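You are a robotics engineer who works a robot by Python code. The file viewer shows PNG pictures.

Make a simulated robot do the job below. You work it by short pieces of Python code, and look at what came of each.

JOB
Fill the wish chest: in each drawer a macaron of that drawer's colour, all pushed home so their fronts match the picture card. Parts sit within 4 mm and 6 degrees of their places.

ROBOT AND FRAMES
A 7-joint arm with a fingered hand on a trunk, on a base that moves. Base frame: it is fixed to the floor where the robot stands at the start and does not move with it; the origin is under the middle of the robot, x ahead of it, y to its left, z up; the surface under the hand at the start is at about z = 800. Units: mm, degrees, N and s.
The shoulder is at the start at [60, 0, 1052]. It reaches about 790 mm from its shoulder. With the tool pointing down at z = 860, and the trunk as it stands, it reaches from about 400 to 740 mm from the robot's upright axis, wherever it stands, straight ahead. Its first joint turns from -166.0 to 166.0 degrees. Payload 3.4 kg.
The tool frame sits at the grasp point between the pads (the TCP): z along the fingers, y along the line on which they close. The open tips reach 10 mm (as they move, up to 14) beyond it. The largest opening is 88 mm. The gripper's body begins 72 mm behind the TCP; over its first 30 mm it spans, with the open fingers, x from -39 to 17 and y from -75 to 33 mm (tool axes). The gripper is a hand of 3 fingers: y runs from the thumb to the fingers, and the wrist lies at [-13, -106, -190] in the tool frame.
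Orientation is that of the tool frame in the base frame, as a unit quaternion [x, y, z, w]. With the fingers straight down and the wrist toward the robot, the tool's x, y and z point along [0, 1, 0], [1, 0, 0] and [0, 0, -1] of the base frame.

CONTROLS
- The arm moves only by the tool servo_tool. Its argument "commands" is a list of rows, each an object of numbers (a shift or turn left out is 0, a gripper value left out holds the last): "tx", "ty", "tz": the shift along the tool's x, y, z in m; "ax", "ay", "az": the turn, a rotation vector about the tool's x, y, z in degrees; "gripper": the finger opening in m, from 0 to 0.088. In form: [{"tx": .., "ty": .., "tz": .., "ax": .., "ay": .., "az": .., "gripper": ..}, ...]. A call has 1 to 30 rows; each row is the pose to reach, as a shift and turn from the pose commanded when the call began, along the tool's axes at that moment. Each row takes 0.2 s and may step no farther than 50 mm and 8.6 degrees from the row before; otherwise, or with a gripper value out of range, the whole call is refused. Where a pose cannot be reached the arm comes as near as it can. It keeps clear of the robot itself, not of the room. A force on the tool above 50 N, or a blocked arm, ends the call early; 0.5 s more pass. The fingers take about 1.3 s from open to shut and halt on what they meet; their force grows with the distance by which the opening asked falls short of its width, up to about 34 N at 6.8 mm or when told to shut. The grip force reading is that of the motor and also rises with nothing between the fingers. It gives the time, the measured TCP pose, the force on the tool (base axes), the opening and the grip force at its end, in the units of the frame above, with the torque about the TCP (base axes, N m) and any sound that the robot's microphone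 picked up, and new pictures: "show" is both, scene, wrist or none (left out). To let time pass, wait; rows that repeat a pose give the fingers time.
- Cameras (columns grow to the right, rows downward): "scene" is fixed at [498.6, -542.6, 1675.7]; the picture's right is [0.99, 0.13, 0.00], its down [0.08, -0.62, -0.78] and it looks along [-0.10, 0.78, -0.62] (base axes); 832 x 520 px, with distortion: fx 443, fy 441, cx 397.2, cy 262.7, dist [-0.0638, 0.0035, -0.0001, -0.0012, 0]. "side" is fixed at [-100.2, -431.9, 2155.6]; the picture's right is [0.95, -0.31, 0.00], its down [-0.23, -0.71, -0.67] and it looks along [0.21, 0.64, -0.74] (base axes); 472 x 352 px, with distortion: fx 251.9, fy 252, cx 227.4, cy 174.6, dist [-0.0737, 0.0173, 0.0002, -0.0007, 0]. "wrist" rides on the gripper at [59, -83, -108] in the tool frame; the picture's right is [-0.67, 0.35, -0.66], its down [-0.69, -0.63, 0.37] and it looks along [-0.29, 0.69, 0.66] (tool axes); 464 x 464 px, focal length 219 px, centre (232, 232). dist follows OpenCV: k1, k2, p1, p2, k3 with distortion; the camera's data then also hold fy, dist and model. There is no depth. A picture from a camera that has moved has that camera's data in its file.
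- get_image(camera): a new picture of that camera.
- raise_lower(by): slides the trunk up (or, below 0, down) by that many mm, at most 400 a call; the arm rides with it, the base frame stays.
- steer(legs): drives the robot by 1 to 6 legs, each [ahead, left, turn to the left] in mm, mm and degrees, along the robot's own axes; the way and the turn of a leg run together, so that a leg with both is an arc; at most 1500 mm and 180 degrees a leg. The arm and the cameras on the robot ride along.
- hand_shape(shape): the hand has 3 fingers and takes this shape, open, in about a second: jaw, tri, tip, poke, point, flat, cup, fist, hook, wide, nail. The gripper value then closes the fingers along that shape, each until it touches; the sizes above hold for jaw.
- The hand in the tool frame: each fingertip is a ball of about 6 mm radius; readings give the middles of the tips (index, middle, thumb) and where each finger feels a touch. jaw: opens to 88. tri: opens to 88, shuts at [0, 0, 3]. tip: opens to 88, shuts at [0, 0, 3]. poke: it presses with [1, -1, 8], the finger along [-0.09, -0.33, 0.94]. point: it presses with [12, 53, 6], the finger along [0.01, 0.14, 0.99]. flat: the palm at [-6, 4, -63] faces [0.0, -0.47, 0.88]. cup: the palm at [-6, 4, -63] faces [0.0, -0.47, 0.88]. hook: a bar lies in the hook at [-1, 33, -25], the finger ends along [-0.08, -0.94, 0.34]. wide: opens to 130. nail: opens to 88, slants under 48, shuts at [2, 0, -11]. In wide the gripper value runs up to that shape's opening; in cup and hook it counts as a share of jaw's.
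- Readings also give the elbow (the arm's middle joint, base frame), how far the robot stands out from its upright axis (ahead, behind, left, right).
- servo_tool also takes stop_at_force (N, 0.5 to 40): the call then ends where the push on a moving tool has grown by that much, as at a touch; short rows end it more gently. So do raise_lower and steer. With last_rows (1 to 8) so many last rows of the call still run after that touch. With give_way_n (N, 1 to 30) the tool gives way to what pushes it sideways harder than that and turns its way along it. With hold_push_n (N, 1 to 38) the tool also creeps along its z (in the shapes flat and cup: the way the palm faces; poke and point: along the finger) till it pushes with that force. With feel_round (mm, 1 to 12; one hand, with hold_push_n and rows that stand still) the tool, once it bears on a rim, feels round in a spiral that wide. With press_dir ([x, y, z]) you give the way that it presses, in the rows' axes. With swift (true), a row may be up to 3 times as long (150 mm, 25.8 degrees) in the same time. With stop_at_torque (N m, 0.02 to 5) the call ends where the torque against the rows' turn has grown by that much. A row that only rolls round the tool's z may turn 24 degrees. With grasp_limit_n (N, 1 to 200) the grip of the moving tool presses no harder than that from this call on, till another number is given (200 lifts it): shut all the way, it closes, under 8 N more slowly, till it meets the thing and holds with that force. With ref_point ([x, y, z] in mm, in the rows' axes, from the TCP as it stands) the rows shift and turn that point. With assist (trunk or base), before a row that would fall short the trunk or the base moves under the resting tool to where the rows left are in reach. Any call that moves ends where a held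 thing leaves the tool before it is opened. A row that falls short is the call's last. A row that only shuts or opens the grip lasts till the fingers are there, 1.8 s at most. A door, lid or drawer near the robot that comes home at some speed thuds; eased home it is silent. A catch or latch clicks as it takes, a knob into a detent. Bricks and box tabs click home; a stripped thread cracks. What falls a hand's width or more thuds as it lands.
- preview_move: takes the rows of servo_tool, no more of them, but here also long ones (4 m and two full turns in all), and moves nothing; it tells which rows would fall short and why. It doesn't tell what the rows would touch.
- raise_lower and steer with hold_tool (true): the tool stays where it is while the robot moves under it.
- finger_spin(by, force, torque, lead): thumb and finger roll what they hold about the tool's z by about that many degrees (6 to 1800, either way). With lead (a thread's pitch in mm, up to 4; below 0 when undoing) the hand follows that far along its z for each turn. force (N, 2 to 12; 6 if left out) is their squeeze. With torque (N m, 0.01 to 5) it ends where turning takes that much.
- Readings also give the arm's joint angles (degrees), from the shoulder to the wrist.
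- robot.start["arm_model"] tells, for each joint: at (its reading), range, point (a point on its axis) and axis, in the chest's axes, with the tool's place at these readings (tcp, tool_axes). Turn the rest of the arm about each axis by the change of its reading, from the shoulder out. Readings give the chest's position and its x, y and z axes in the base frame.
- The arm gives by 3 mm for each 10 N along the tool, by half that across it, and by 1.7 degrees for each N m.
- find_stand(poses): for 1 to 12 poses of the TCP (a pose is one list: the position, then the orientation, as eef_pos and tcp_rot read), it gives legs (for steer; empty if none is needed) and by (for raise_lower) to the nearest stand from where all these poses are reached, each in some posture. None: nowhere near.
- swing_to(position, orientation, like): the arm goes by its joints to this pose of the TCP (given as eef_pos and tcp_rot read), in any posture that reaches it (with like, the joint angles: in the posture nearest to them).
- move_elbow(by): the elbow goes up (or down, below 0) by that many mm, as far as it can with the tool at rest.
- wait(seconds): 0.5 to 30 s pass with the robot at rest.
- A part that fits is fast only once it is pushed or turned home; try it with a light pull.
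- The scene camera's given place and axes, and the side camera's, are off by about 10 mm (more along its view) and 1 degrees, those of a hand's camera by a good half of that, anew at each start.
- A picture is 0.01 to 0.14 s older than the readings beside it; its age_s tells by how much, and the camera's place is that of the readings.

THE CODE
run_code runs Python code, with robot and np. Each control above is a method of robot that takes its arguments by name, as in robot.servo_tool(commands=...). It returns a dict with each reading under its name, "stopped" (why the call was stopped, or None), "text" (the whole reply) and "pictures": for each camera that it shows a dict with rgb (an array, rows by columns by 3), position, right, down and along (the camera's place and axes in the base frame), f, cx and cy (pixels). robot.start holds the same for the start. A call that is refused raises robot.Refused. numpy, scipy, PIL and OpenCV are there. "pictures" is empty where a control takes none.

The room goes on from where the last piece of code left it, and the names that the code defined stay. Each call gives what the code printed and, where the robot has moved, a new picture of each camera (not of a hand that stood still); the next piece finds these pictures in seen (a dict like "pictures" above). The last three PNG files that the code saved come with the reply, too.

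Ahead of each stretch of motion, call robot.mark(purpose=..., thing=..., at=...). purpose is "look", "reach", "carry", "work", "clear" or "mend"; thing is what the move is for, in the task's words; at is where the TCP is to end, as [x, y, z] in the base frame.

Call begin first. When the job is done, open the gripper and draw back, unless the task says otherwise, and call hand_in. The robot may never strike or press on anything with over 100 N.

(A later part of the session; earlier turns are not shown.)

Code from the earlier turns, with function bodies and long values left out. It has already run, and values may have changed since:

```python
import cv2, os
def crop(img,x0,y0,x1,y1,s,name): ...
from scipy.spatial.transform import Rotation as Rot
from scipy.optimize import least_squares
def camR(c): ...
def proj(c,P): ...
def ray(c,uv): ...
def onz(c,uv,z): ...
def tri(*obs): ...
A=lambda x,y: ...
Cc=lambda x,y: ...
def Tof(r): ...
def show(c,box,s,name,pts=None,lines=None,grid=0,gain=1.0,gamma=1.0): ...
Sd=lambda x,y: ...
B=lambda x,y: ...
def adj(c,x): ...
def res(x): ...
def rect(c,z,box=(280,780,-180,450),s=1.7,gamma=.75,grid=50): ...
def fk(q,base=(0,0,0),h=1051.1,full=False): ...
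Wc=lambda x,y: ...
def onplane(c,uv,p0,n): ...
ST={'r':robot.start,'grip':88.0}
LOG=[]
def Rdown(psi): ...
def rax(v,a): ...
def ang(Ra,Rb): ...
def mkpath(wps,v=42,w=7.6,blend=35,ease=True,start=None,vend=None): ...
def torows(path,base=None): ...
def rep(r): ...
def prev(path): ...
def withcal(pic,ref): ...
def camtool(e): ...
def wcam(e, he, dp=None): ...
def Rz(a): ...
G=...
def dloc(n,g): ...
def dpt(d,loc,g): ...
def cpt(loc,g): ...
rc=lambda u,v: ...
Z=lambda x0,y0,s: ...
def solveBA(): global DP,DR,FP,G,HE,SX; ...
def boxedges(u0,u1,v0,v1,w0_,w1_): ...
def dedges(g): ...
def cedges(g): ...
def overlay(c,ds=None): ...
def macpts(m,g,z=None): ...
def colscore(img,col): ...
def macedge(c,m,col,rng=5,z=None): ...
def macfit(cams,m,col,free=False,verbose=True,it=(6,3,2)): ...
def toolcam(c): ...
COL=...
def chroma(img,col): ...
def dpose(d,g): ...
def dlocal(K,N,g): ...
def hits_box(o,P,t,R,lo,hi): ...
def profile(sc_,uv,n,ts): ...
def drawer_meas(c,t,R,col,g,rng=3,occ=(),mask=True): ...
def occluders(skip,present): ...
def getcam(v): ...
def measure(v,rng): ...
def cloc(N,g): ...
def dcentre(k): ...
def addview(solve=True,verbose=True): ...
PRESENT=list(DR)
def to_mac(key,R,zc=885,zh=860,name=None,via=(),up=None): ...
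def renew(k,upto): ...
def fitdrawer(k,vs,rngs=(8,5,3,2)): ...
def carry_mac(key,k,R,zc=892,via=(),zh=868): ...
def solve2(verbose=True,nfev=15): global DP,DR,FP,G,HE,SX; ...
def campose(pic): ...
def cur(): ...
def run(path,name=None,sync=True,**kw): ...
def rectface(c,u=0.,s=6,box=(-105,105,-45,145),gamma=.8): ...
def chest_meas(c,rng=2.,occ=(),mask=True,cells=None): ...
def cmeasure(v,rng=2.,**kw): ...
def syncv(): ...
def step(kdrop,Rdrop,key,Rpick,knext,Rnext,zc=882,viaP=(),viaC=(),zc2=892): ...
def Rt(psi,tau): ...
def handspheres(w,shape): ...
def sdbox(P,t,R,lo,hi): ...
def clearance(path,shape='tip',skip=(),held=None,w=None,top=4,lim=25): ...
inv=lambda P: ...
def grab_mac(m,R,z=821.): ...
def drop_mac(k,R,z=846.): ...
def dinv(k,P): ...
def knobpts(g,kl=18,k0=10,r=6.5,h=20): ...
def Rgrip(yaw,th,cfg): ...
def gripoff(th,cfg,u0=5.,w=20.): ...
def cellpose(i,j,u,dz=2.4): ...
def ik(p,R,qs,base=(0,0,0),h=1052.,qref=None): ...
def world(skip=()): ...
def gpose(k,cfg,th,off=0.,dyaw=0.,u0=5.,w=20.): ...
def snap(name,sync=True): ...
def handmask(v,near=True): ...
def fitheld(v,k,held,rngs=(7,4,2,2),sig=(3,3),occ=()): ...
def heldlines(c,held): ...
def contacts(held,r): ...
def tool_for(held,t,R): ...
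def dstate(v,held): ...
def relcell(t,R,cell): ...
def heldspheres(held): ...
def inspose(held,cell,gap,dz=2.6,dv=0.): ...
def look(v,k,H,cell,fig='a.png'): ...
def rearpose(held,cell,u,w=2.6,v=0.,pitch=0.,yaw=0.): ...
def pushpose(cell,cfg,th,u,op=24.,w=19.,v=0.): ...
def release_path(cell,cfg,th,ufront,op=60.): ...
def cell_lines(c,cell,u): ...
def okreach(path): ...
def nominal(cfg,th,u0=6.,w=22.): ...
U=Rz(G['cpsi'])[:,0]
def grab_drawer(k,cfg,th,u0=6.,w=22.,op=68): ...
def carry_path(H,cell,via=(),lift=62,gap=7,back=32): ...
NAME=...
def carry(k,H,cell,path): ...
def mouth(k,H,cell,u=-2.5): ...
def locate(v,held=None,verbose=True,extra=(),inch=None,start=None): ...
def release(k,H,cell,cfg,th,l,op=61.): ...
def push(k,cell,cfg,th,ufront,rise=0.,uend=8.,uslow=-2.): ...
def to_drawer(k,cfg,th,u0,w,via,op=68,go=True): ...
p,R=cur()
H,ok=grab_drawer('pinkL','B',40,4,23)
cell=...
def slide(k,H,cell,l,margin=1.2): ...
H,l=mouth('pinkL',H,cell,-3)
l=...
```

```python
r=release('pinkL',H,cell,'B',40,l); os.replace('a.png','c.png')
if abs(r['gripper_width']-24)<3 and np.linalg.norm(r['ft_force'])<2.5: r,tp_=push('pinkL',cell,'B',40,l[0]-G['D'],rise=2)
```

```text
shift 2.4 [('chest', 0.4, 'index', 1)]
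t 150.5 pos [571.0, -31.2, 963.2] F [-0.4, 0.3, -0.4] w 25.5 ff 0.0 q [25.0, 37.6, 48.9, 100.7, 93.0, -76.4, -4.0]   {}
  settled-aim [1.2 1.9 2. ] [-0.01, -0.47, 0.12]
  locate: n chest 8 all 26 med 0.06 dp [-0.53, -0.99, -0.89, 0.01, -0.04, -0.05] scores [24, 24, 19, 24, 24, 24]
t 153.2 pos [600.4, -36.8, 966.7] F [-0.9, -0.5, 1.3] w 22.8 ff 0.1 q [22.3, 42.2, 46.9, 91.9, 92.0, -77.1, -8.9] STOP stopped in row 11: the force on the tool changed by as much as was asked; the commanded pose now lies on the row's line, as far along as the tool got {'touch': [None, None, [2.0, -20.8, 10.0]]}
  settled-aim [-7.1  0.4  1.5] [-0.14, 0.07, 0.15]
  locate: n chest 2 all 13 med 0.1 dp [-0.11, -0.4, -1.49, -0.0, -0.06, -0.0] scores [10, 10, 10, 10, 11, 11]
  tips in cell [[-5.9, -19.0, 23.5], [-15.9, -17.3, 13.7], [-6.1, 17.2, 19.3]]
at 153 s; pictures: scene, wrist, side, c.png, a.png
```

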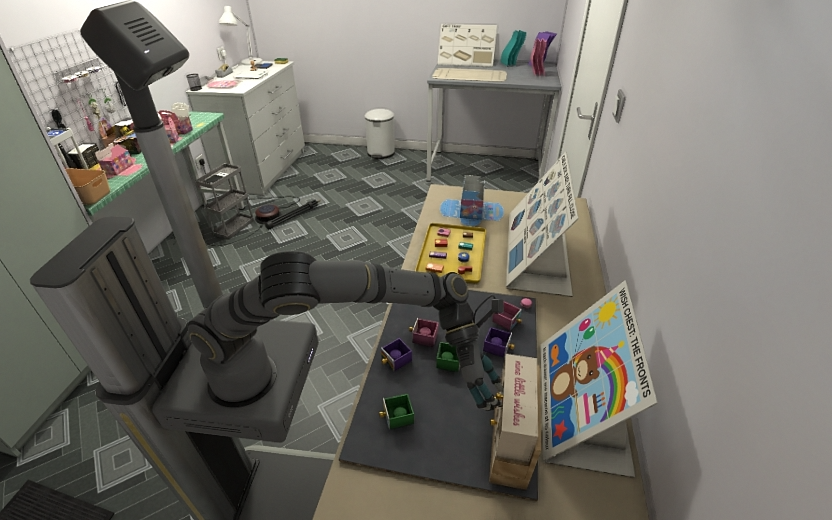

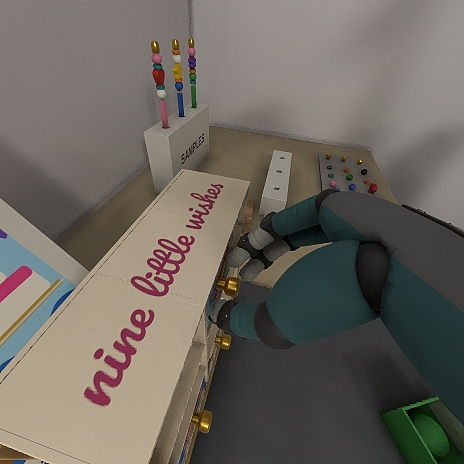

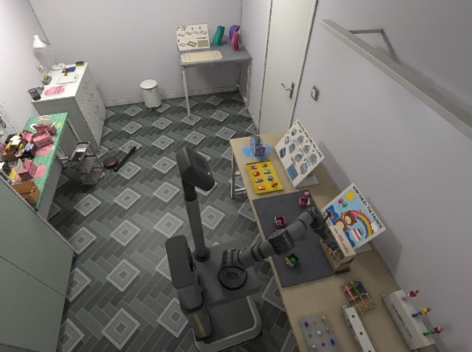

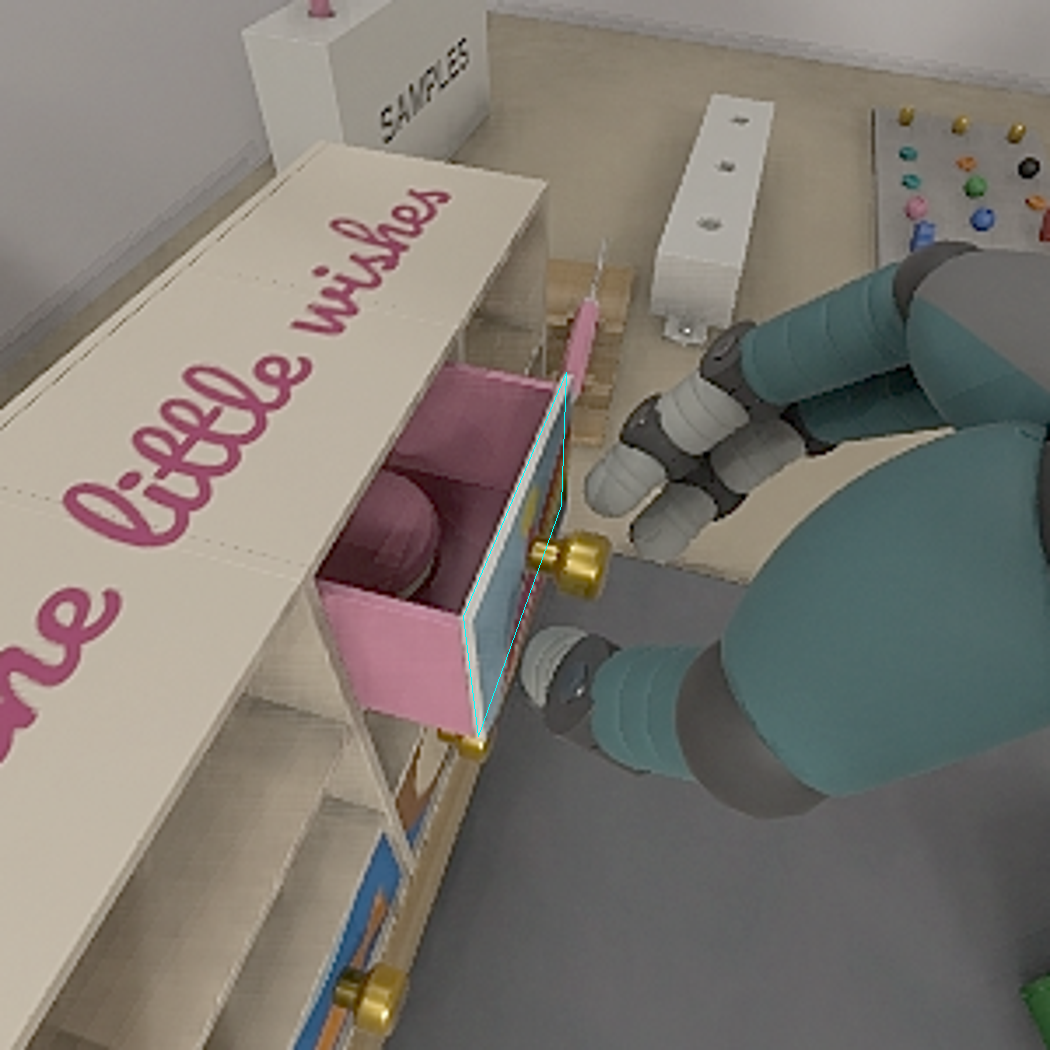

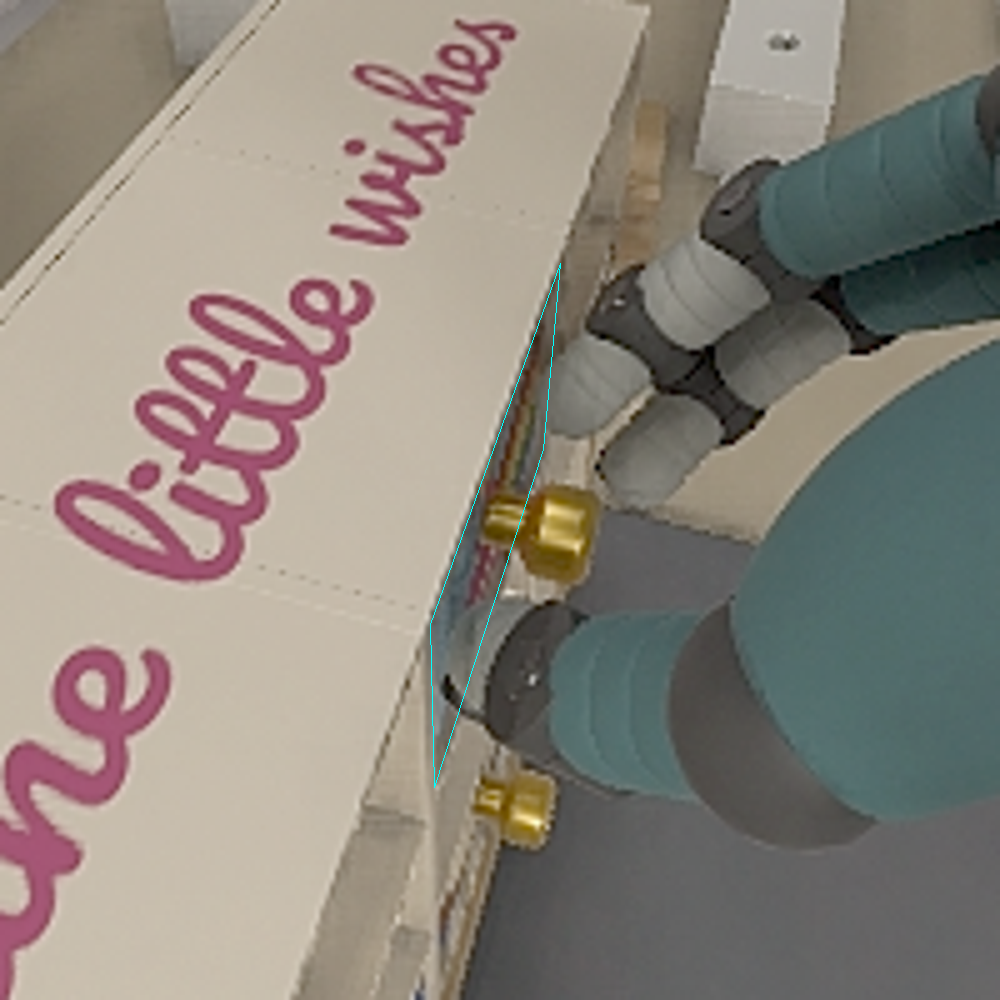

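```python
for th,op,off,w in [(38,68,0,23),(36,64,1,25),(36,68,3,26),(38,72,5,26),(34,68,3,26),(40,68,3,27)]:
    pg,Rg=gpose('star','B',th,off,0,4,w); print(th,op,off,w,clearance([(pg-Rg[:,2]*s+[0,0,s*.3],Rg,op) for s in (0,10,20,32)],'jaw'))
pg,Rg=gpose('star','A',30,0,0,4,22); print(clearance([(pg-Rg[:,2]*s,Rg,68) for s in (0,10,20,32)],'jaw'))
```

```text
38 68 0 23 [('purpL', 0.3, 'middle', 0), ('star', 7.5, 'thumb', 0), ('mat', 9.1, 'middle', 0)]
36 64 1 25 [('purpL', 2.7, 'middle', 0), ('star', 5.0, 'middle', 0), ('mat', 11.3, 'middle', 0), ('star.knob', 24.6, 'middle', 1)]
36 68 3 26 [('purpL', 3.6, 'middle', 0), ('star', 5.0, 'index', 1), ('mat', 12.3, 'middle', 0), ('star.knob', 24.6, 'middle', 1)]
38 72 5 26 [('purpL', 3.6, 'middle', 0), ('star', 5.0, 'index', 1), ('mat', 12.1, 'middle', 0), ('star.knob', 24.6, 'middle', 1)]
34 68 3 26 [('purpL', 4.4, 'middle', 0), ('star', 5.0, 'index', 0), ('mat', 12.5, 'middle', 0), ('star.knob', 24.7, 'middle', 1)]
40 68 3 27 [('purpL', 2.4, 'middle', 0), ('star', 5.0, 'index', 1), ('mat', 12.9, 'middle', 0), ('star.knob', 24.7, 'middle', 1)]
[('star', 7.5, 'thumb', 0), ('purpL', 10.8, 'thumb', 0), ('mat', 10.9, 'index', 0)]
at 153 s; pictures: none, as the robot has not moved
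```

```python
p,R=cur(); U=Rz(G['cpsi'])[:,0]
Rm=Rdown(-5)@rax([1,0,0],-10)
print(Rm[:,2])
to_drawer('star','A',33,4,22,[dict(p=np.array([500,90,945.]),R=Rm,g=45,b=60)])
```

```text
[ 0.2 -0.  -1. ]
29 [('star', 12.0, 'middle', 26), ('purpL', 13.4, 'thumb', 26), ('pinkL.knob', 15.4, 'index', 0)] [('star', 7.7, 'thumb', 0), ('purpL', 9.4, 'thumb', 0), ('mat', 10.8, 'index', 0)]
t 159.6 pos [407.8, 246.5, 861.3] F [-0.1, 0.4, 0.3] w 69.7 ff 0.1 q [20.4, 30.4, 55.4, 134.5, 19.7, -20.4, -92.5]   {}
  settled-aim [2.  1.9 3.2] [0.17, 0.33, 0.25]
  locate: n chest 0 all 46 med 0.05 dp [-0.11, -0.01, 0.35, -0.01, 0.01, -0.0] scores [45, 45, 47, 45, 47, 45]
   star [416.6 242.3  -9.6] -> [416.9 242.7 -10.3] n 19 med 0.18
at 160 s; pictures: scene, wrist, side, a.png
```

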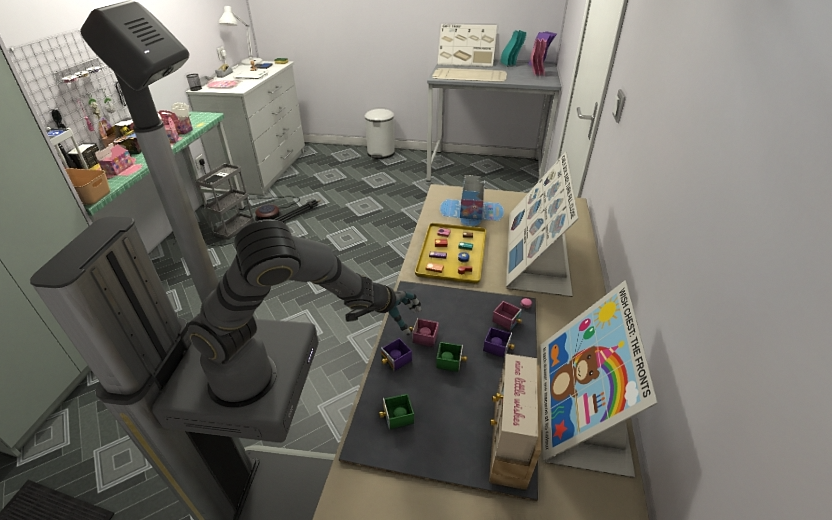

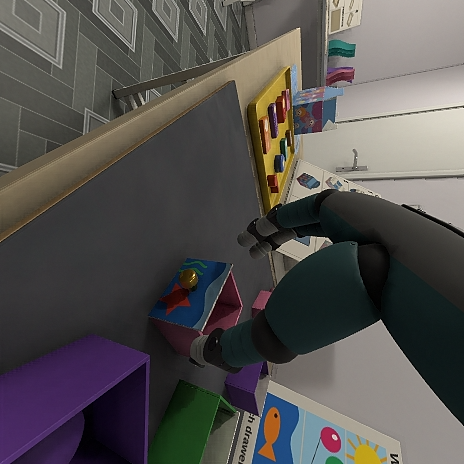

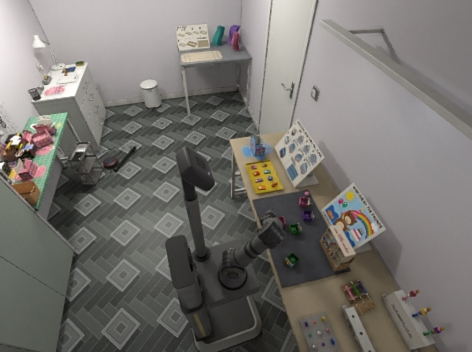

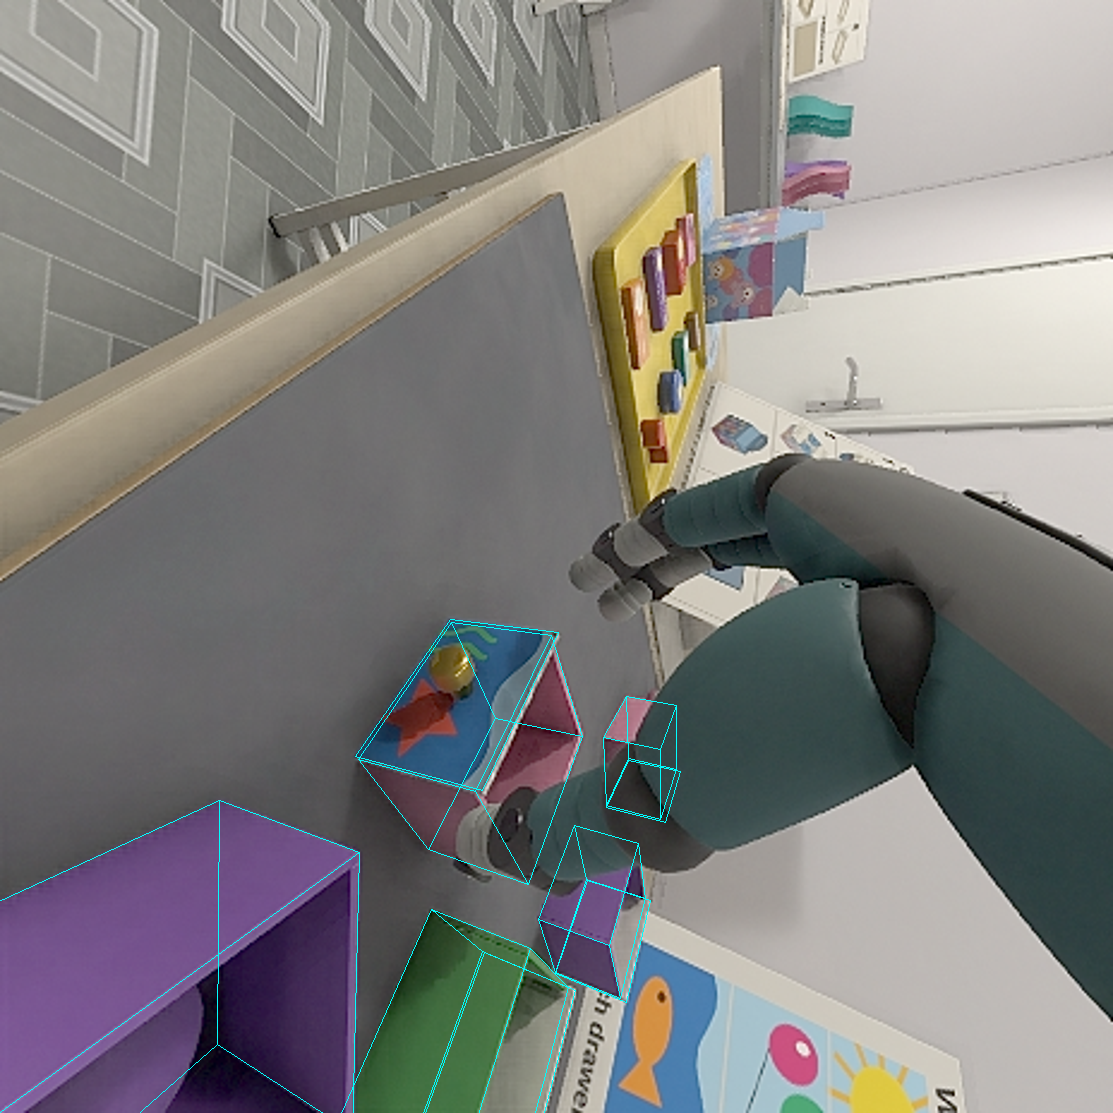

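```python
_dm=drawer_meas
def dlocal(K,N,g):
    L=np.stack([g['tp']+N[:,0]*(g['D']-g['tp']),N[:,1]*g['Wb']/2,N[:,2]*g['Hb']],1)
    for kk,u in (('P',g['tp']/2),('F',0.),('S',g['tp']/2),('E',0.)):
        m=K==kk; L[m,0]=u; L[m,2]=N[m,2]*g['Hp']
    return L
def plate_meas(c,t,R,g,rng,mask,occ=()):
    o=(c['position']-t)@R; out=[]
    if o[0]>-30: return out
    near=1 if o[1]>0 else -1; E=[('E',(0,-.85,0),(0,.85,0)),('E',(0,-near,.1),(0,-near,.9))]
    if abs(o[1])>40: E.append(('S',(0,near,.1),(0,near,.9)))
    img=c['rgb'].astype(float); wh=img.min(2); ctr=proj(c,t+R@np.array([0,0,20.]))[0]; ts=np.arange(-rng-2,rng+2.01,.25)
    for kind,a,b in E:
        e2=proj(c,t+dlocal(np.array([kind]*2),np.array([a,b],float),g)@R.T); Lp=np.linalg.norm(e2[1]-e2[0]); ns=int(np.clip(Lp/5,2,9))
        N=np.array(a)+np.outer((np.arange(ns)+.5)/ns,np.subtract(b,a)); P=t+dlocal(np.array([kind]*ns),N,g)@R.T; uv=proj(c,P); n=np.array([e2[1,1]-e2[0,1],e2[0,0]-e2[1,0]])/Lp
        if n@(e2.mean(0)-ctr)<0: n=-n
        kb=hits_box(c['position'],P,t,R,np.array([-15.5,-8.5,11.5]),np.array([-.5,8.5,28.5]))
        for ob in occ: kb|=hits_box(c['position'],P,*ob)
        for i,u in enumerate(uv):
            if kb[i] or u.min()<rng+4 or u.max()>459-rng or mask[int(u[1]),int(u[0])]: continue
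            if kind=='E':
                pr=np.stack([profile(img[...,z],u,n,ts) for z in range(3)],1); gr=np.linalg.norm(np.gradient(pr,axis=0),axis=1)*4
                js=[j for j in range(4,len(ts)-4) if gr[j]>=gr[j-1] and gr[j]>gr[j+1] and gr[j]>.6*gr.max() and gr[j]>7]
                if not js: continue
                j=min(js,key=lambda j:abs(ts[j])); w=np.clip(gr[j-4:j+5]-.5*gr[j],0,None); tt=(ts[j-4:j+5]*w).sum()/w.sum()
            else:
                pr=profile(wh,u,n,ts); j=np.argmax(pr)
                if j<4 or j>len(ts)-5: continue
                l0,l1=pr[:j].min(),pr[j:].min()
                if pr[j]-max(l0,l1)<12: continue
                h0,h1=(pr[j]+l0)/2,(pr[j]+l1)/2; j0=np.where(pr[:j]<h0)[0][-1]; j1=j+np.where(pr[j:]<h1)[0][0]
                tt=(ts[j0]+.25*(h0-pr[j0])/(pr[j0+1]-pr[j0])+ts[j1]-.25*(h1-pr[j1])/(pr[j1-1]-pr[j1]))/2
            if abs(tt)<=rng+.5: out.append((kind,N[i],n,u+tt*n))
    return out
def fitheld(v,k,held,rngs=(6,4,2,2),sig=(3,3),occ=()):
    c=getcam(v); t0,R0=held; x=np.zeros(6); cfgA=R0[1,1]>0; M=handmask(v,near=False); M2=handmask(v,near=False); piv=np.array([10,0,20.])
    def pose(x):
        R=R0@Rot.from_rotvec(np.radians(x[3:])).as_matrix(); return t0+R0@(piv+x[:3])-R@piv,R
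    ft=np.array(LOG[v]['r']['fingertips'])
    for it,rng in enumerate(rngs):
        t,R=pose(x); tw,Rw=c['tp']+c['tR']@t,c['tR']@R; m=drawer_meas(c,tw,Rw,COL[k],G,rng,occ,mask=M)
        if cfgA: m+=plate_meas(c,tw,Rw,G,rng,M2)
        K,N,n,q=[np.array(z) for z in zip(*m)]
        def res(x):
            t,R=pose(x); P=c['tp']+(t+dlocal(K,N,G)@R.T)@c['tR'].T; cv=((ft-t)@R)[:,1]
            return np.r_[(((proj(c,P)-q)*n).sum(1)+np.isin(K,['B','F'])*G['bias'])/.25,((cv[0]+cv[1])/2+cv[2]-(-.7 if cfgA else .7))/1.2,x[:3]/sig[0],x[3:]/sig[1]]
        s=least_squares(res,x,loss='soft_l1' if it<2 else 'cauchy'); x=s.x
    cov=np.linalg.inv(s.jac.T@s.jac); sd=np.sqrt(np.diag(cov)); LOG[v]['hpts']=q; jr=np.array([0,1,0,20/57.3,0,45/57.3])
    print('  held: change',x.round(2).tolist(),'sd',sd.round(2).tolist(),'sd rear v',np.sqrt(jr@cov@jr).round(2),'n',len(K),'med',(np.median(abs(s.fun[:-7]))*.25).round(2))
    return pose(x)
H,ok=grab_drawer('star','A',33,4,22); print(ok)
c=getcam(len(LOG)-1); show(c,(140,220,300,380),7,'b.png',gamma=.5,lines=heldlines(c,H),pts=LOG[-1]['hpts'])
```

```text
star [416.9 242.7 -10.3] -> [416.9 242.7 -10.3] n 19 med 0.18
[('star', 6.9, 'thumb', 0), ('purpL', 9.6, 'thumb', 2), ('mat', 10.8, 'index', 2)]
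t 162.3 pos [424.2, 241.8, 831.2] F [1.0, -0.5, -0.3] w 49.8 ff 6.9 q [17.3, 38.9, 49.9, 131.4, 15.7, -25.2, -94.4]   {'touch': [[4.4, 22.0, 3.1], [-10.2, 21.6, 2.5], [0.1, -29.8, 2.9]]}
  settled-aim [-0.4 -0.3  0.3] [0.23, -0.18, -0.13]
  locate: n chest 0 all 26 med 0.04 dp [0.35, 0.08, -0.97, 0.0, 0.01, 0.05] scores [25, 25, 25, 25, 25, 25]
  held: change [1.27, 3.42, 0.22, -0.23, 3.55, -0.03] sd [0.36, 0.45, 0.22, 0.47, 0.43, 0.96] sd rear v 0.87 n 22 med 0.06
  tips [[2.4, 23.0, 16.1], [14.4, 23.4, 25.2], [6.7, -38.4, 18.3]]
True
at 162 s; pictures: scene, wrist, side, b.png
```

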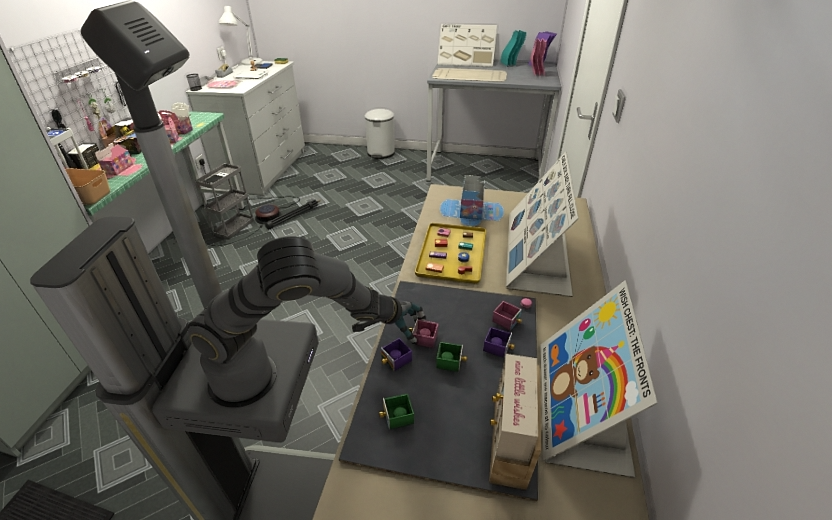

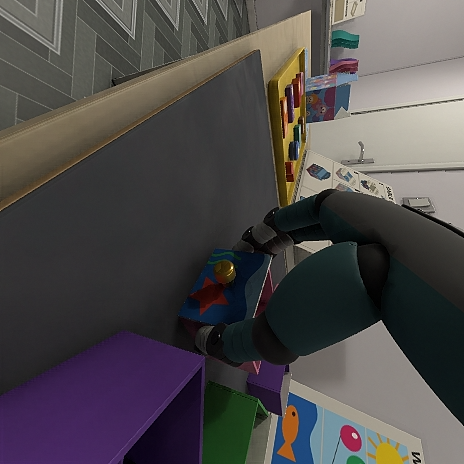

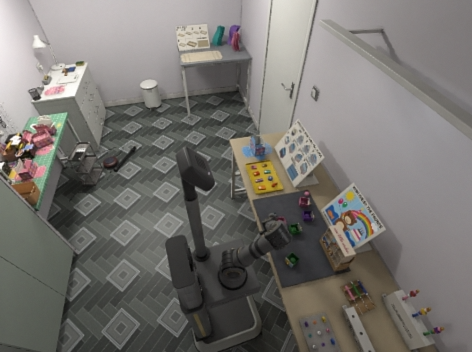

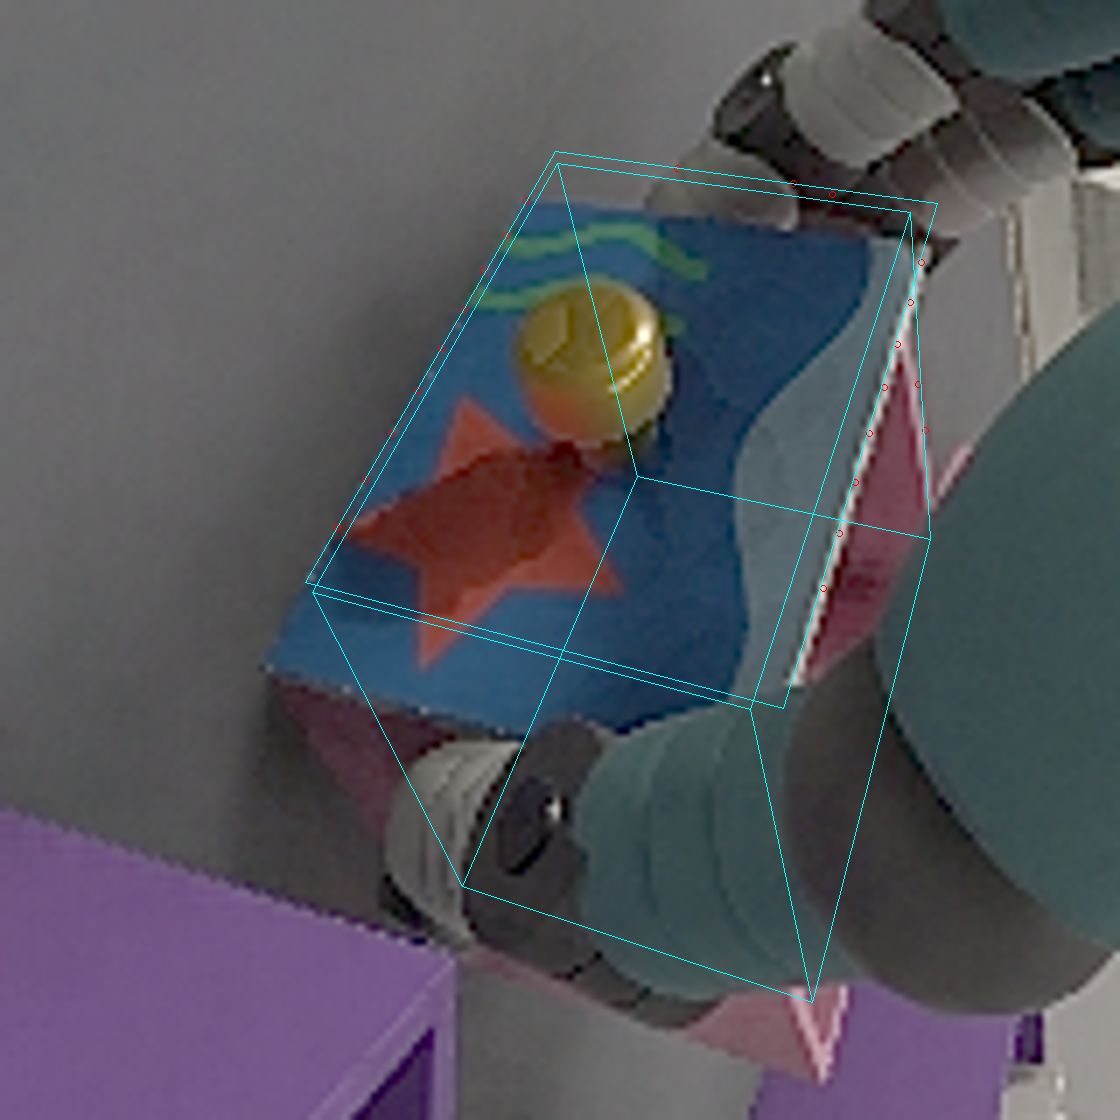

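```python
zz=Z(140,220,7)
THPOLY=np.array([zz(*u) for u in [(385,850),(420,750),(520,738),(560,720),(610,740),(700,705),(800,685),(875,630),(930,510),(1000,410),(1120,310),(1400,310),(1400,800),(1120,950),(1000,1015),(900,1005),(850,975),(720,995),(670,1030),(520,965),(470,948),(385,900)]])
TH0=proj(toolcam(getcam(len(LOG)-1)),np.array(ST['r']['fingertips'][2]))[0]; print(TH0,ST['r']['fingertips'])
def thumbmask(v,dil=1):
    d=proj(toolcam(getcam(v)),np.array(LOG[v]['r']['fingertips'][2]))[0]-TH0
    wgt=np.clip((330-THPOLY[:,0])/130,0,1)[:,None]; M=np.zeros((464,464),np.uint8); cv2.fillPoly(M,[np.round(THPOLY+d*wgt).astype(np.int32)],1)
    M[:,320:]=1
    return cv2.dilate(M,np.ones((2*dil+1,2*dil+1),np.uint8))
def fitheld(v,k,held,rngs=(5,3,2,1.5),sig=(3,3),occ=(),recentre=False):
    c=getcam(v); t0,R0=held; x=np.zeros(6); cfgA=R0[1,1]>0; M=thumbmask(v) if cfgA else handmask(v,near=False); piv=np.array([10,0,20.])
    ft=np.array(LOG[v]['r']['fingertips'])
    if recentre: cv=((ft-t0)@R0)[:,1]; t0=t0+R0[:,1]*((cv[0]+cv[1])/2+cv[2]-(-.7 if cfgA else .7))/2
    def pose(x):
        R=R0@Rot.from_rotvec(np.radians(x[3:])).as_matrix(); return t0+R0@(piv+x[:3])-R@piv,R
    for it,rng in enumerate(rngs):
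        t,R=pose(x); tw,Rw=c['tp']+c['tR']@t,c['tR']@R; m=drawer_meas(c,tw,Rw,COL[k],G,rng,occ,mask=M)
        if cfgA: m+=plate_meas(c,tw,Rw,G,rng,M)
        K,N,n,q=[np.array(z) for z in zip(*m)]
        def res(x):
            t,R=pose(x); P=c['tp']+(t+dlocal(K,N,G)@R.T)@c['tR'].T; cv=((ft-t)@R)[:,1]
            return np.r_[(((proj(c,P)-q)*n).sum(1)+np.isin(K,['B','F'])*G['bias'])/.25,((cv[0]+cv[1])/2+cv[2]-(-.7 if cfgA else .7))/1.2,x[:3]/sig[0],x[3:]/sig[1]]
        s=least_squares(res,x,loss='soft_l1' if it<2 else 'cauchy'); x=s.x
    cov=np.linalg.inv(s.jac.T@s.jac); sd=np.sqrt(np.diag(cov)); LOG[v]['hpts']=q; jr=np.array([0,1,0,20/57.3,0,45/57.3])
    print('  held: change',x.round(2).tolist(),'sd',sd.round(2).tolist(),'sd rear v',np.sqrt(jr@cov@jr).round(2),'n',len(K),'med',(np.median(abs(s.fun[:-7]))*.25).round(2))
    return pose(x)
v=len(LOG)-1; H=fitheld(v,'star',nominal('A',33,4,22),recentre=True); print(contacts(H,ST['r']))
t,R=dstate(v,H); print(t,Rot.from_matrix(R).as_euler('ZYX',degrees=True))
c=getcam(v); show(c,(140,220,300,380),7,'b.png',gamma=.5,lines=heldlines(c,H),pts=LOG[-1]['hpts'])
```

```text
[205.5 338.4] [[5.5, 26.4, 2.7], [-9.6, 26.8, 2.6], [0.6, -35.0, 3.3]]
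  held: change [-0.28, -1.01, 1.36, 0.62, 1.05, 2.25] sd [0.27, 0.35, 0.15, 0.29, 0.31, 0.58] sd rear v 0.42 n 27 med 0.1
[[  5.   31.4  14.9]
 [ 17.5  31.4  23.5]
 [  7.  -30.1  17.8]]
[415.4 237.7 809.6] [-8.1  0.9  0.9]
at 162 s; pictures: b.png
```

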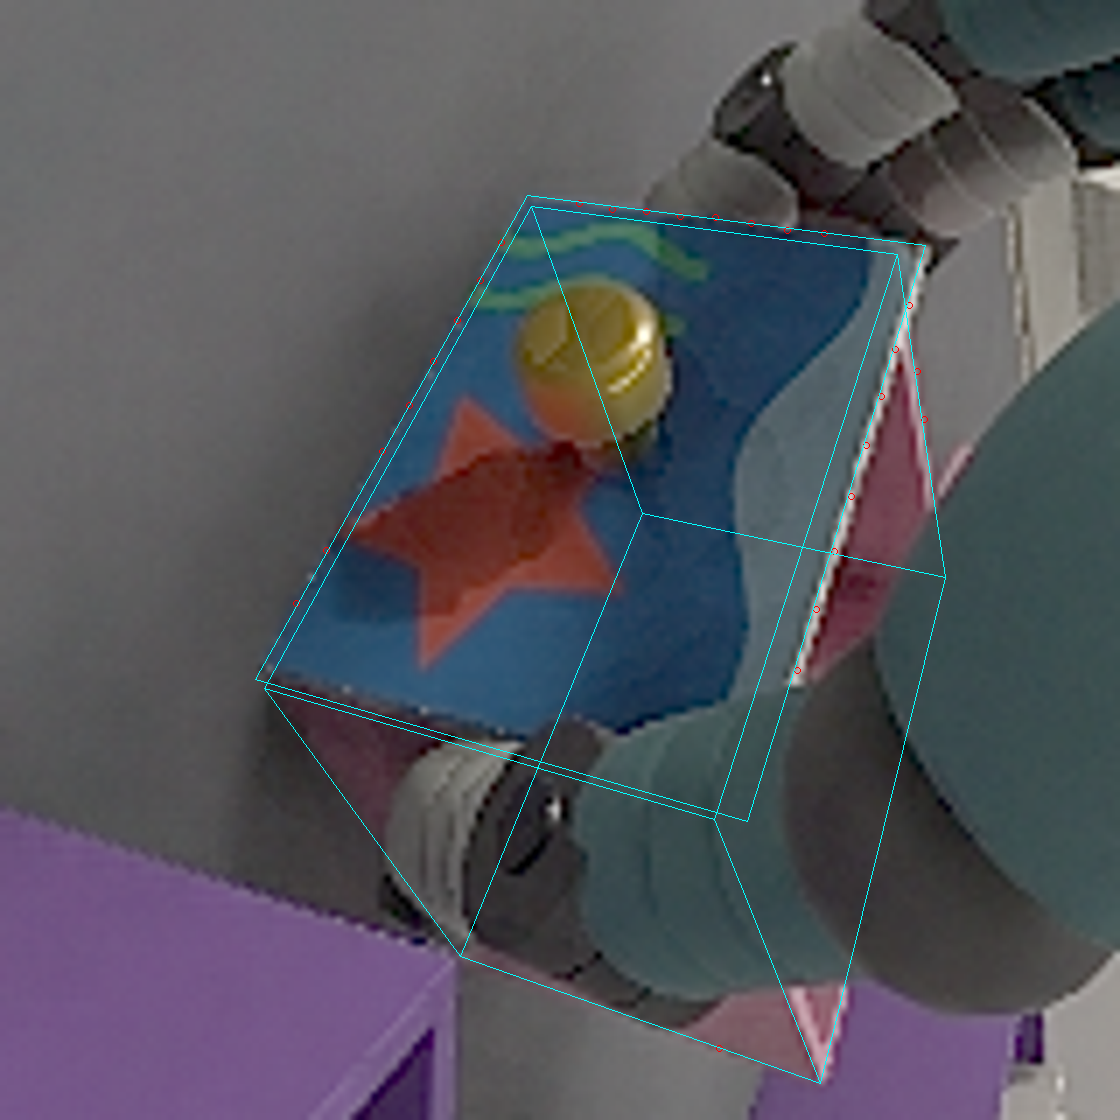

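```python
syncv(); cell=(2,0); p1,R1=rearpose(H,cell,-40)
def look(v,k,H,cell,fig='a.png'):
    locate(v,H); H=fitheld(v,k,H); syncv(); print('  tips',contacts(H,LOG[v]['r']).round(1).tolist()); l=relcell(*dstate(v,H),cell); c=getcam(v)
    box=(130,150,464,464) if H[1][1,1]>0 else (0,60,400,460)
    if fig: show(c,box,1280/(box[2]-box[0]),fig,gamma=.6,lines=heldlines(c,H)+overlay(c,[]),pts=np.r_[LOG[v]['hpts'],LOG[v].get('cpts',np.zeros((0,2)))])
    return H,l
out=carry('star',H,cell,carry_path(H,cell,via=[dict(p=p1+[-25,120,22],R=R1,b=40)],lift=66,gap=8,back=36))
if out: H,l=out
```

```text
14 [('chest', 8.0, 'held', 12), ('stand', 8.0, 'held', 12), ('greenM', 20.6, 'held', 0)]
t 165.7 pos [544.6, -84.0, 875.6] F [0.7, 0.3, -0.6] w 48.9 ff 7.0 q [74.3, 60.1, 66.0, 102.3, -12.6, 29.0, -116.0]   {'touch': [[4.1, 21.5, 3.4], [-9.7, 21.7, 3.9], [0.0, -30.0, 2.6]]}
  settled-aim [-1.8 -0.3  2.3] [-0.33, 0.3, -0.25]
  locate: n chest 10 all 61 med 0.08 dp [-1.02, -0.02, -1.14, 0.04, 0.06, 0.0] scores [57, 57, 57, 58, 56, 57]
  held: change [-0.27, 0.34, -0.11, -0.44, 1.19, -1.62] sd [0.24, 0.09, 0.12, 0.22, 0.24, 0.12] sd rear v 0.16 n 41 med 0.14
  tips [[5.0, 29.9, 15.5], [16.9, 30.5, 23.6], [8.2, -30.5, 17.7]]
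  rear-bottom centre in cell (u,v,w) [-11.63, -2.01, 2.46] front [-67.21, -0.18, 3.92] yaw,pitch,roll [-1.88, 1.5, -0.79]
at 166 s; pictures: scene, wrist, side, a.png
```

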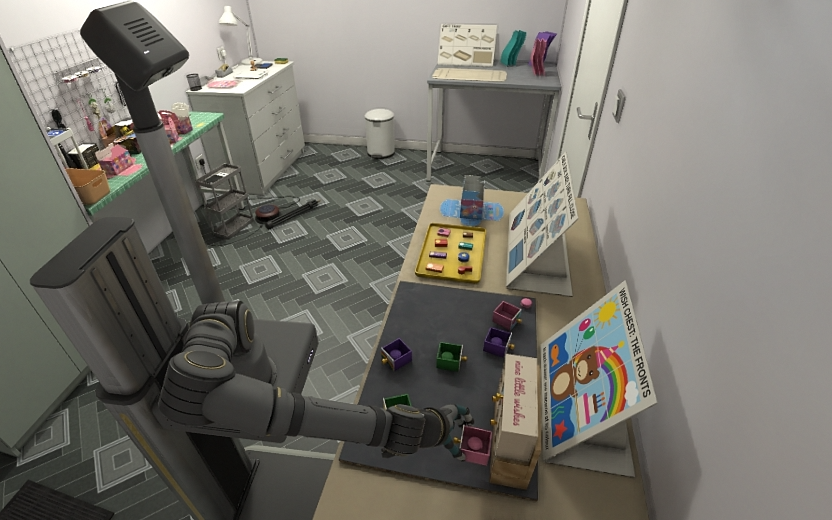

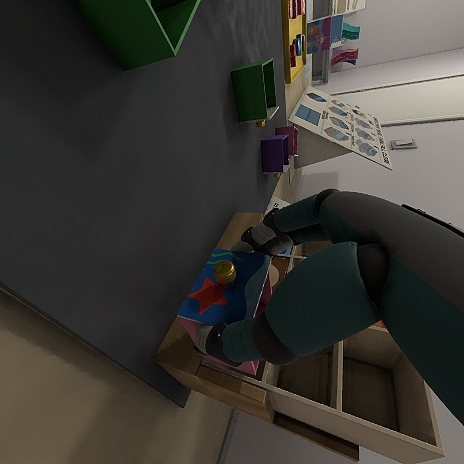

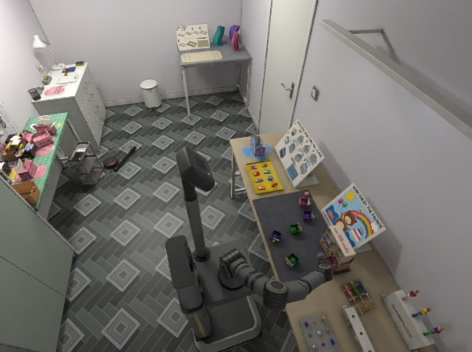

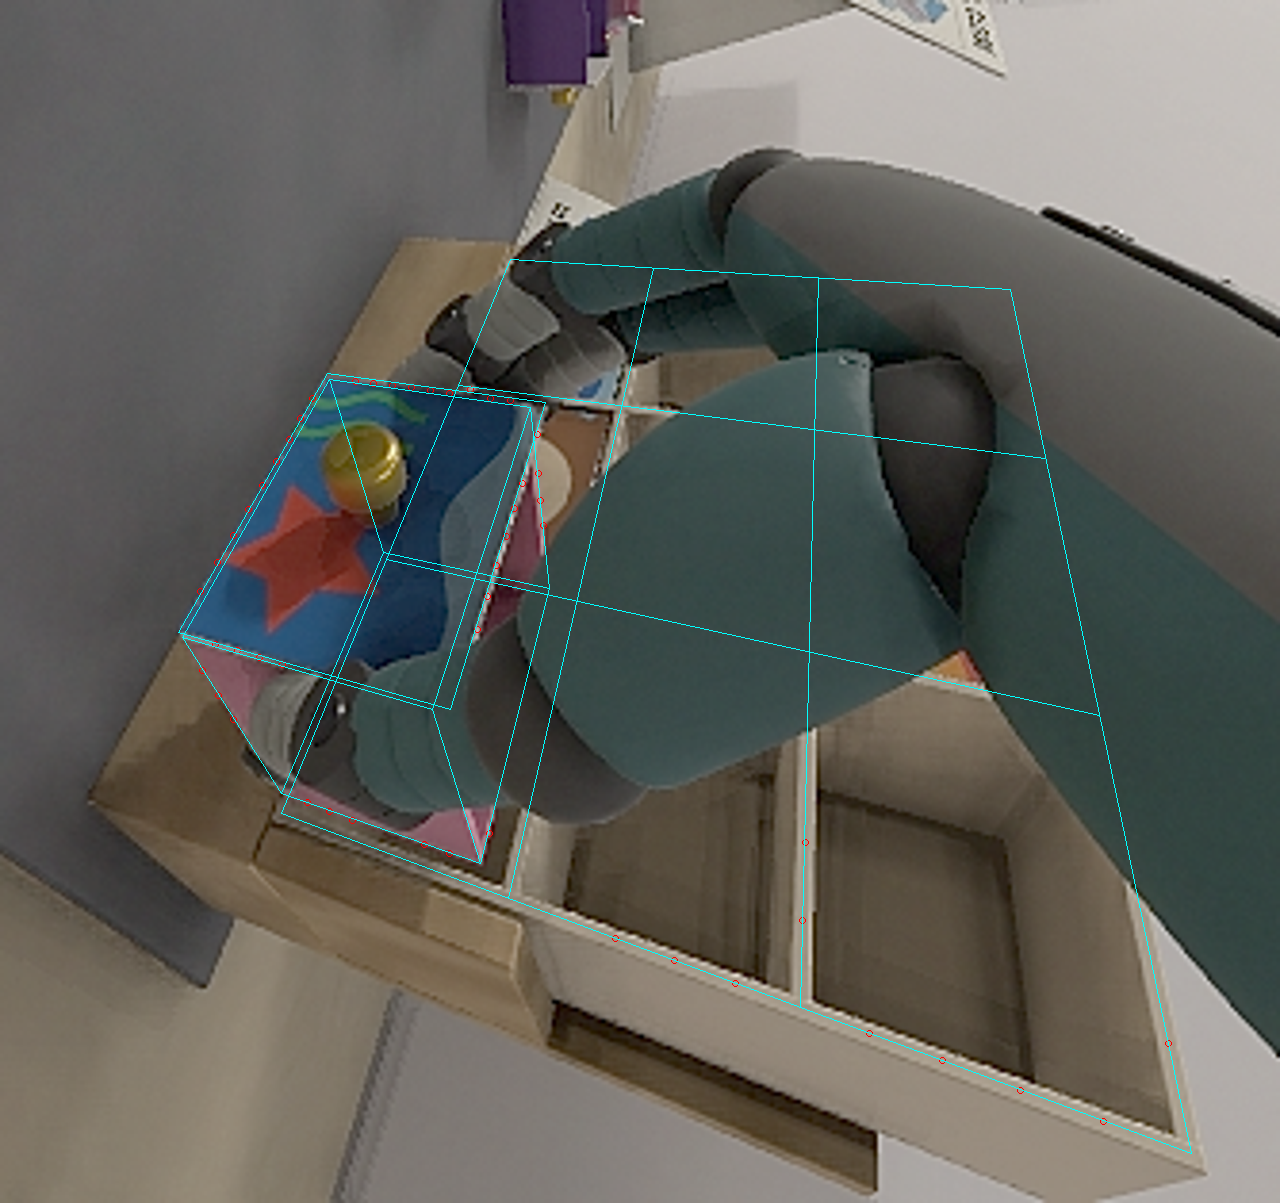

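```python
def grab_drawer(k,cfg,th,u0=6.,w=22.,op=68):
    v=len(LOG)-1; syncv(); fitdrawer(k,[v],(3,2))
    pg,Rg=gpose(k,cfg,th,0,0,u0,w); path=mkpath([dict(p=pg,R=Rg,g=op,v=16)])
    cl=clearance(path,'jaw',lim=12); print(cl)
    if min(z[1] for z in cl)<2: return None,False
    path+=[(pg,Rg,0)]
    PRESENT.remove(k); r=run(path,name='held_'+k,grasp_limit_n=7); v=len(LOG)-1
    H=nominal(cfg,th,u0,w); locate(v,H); H=fitheld(v,k,H,recentre=True); syncv(); ct=contacts(H,r); print('  tips',ct.round(1).tolist())
    c=getcam(v); show(c,(110,190,310,390),4.5,'b.png',gamma=.55,lines=heldlines(c,H),pts=LOG[v]['hpts'])
    ok=44<r['gripper_width']<55 and ct[:,0].min()>1.0 and all(z is not None for z in r.get('touch',[None])) and np.abs(np.abs(ct[:,1])-30.7).max()<2.5
    return H,ok
H,l=mouth('star',H,cell,-3)
if LOG[-1]['med']<.25 and abs(l[1])<1.2 and .5<l[2]<5: r,l=slide('star',H,cell,l)
```

```text
t 166.8 pos [553.1, -86.0, 875.1] F [-0.9, 0.0, 1.3] w 48.9 ff 7.1 q [74.3, 63.5, 66.9, 99.9, -13.3, 30.3, -119.2]   {'touch': [[4.5, 22.4, 3.7], [-9.9, 21.8, 3.9], [-0.8, -29.7, 3.4]]}
  settled-aim [ 0.6 -1.   0.6] [0.2, -0.56, 0.01]
  locate: n chest 8 all 46 med 0.1 dp [-0.37, -0.46, -0.8, 0.05, 0.07, -0.06] scores [43, 43, 43, 42, 43, 43]
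  held: change [0.77, 0.26, -0.24, 0.04, 0.03, -0.13] sd [0.2, 0.1, 0.1, 0.24, 0.26, 0.15] sd rear v 0.17 n 42 med 0.15
  tips [[4.2, 29.6, 15.7], [16.1, 30.2, 23.8], [7.5, -30.7, 17.9]]
  rear-bottom centre in cell (u,v,w) [-1.66, -1.18, 2.57] front [-57.28, -1.0, 2.15] yaw,pitch,roll [-0.19, -0.43, 0.34]
  depth 32.3 [('chest', 1.6, 'middle', 8), ('stand', 1.6, 'middle', 8), ('purpN.knob', 6.7, 'middle', 8), ('pinkL.knob', 22.4, 'body', 8)]
t 169.1 pos [586.1, -89.0, 875.2] F [0.3, -0.4, 0.0] w 48.9 ff 6.9 q [67.0, 65.6, 64.6, 90.1, -13.9, 33.6, -118.0]   {'touch': [[4.8, 22.1, 2.7], [-10.0, 21.5, 4.6], [0.0, -30.6, 2.5]]}
  settled-aim [-0.2  1.3 -0.4] [-0.24, -0.03, -0.0]
  locate: n chest 5 all 43 med 0.09 dp [-0.36, -0.94, -0.26, -0.01, -0.02, 0.01] scores [40, 40, 40, 40, 40, 40]
  rear-bottom centre in cell (u,v,w) [31.8, -0.29, 1.39] front [-23.83, -0.3, 1.32] yaw,pitch,roll [0.01, -0.07, -0.24]
at 169 s; pictures: scene, wrist, side, a.png, b.png
```

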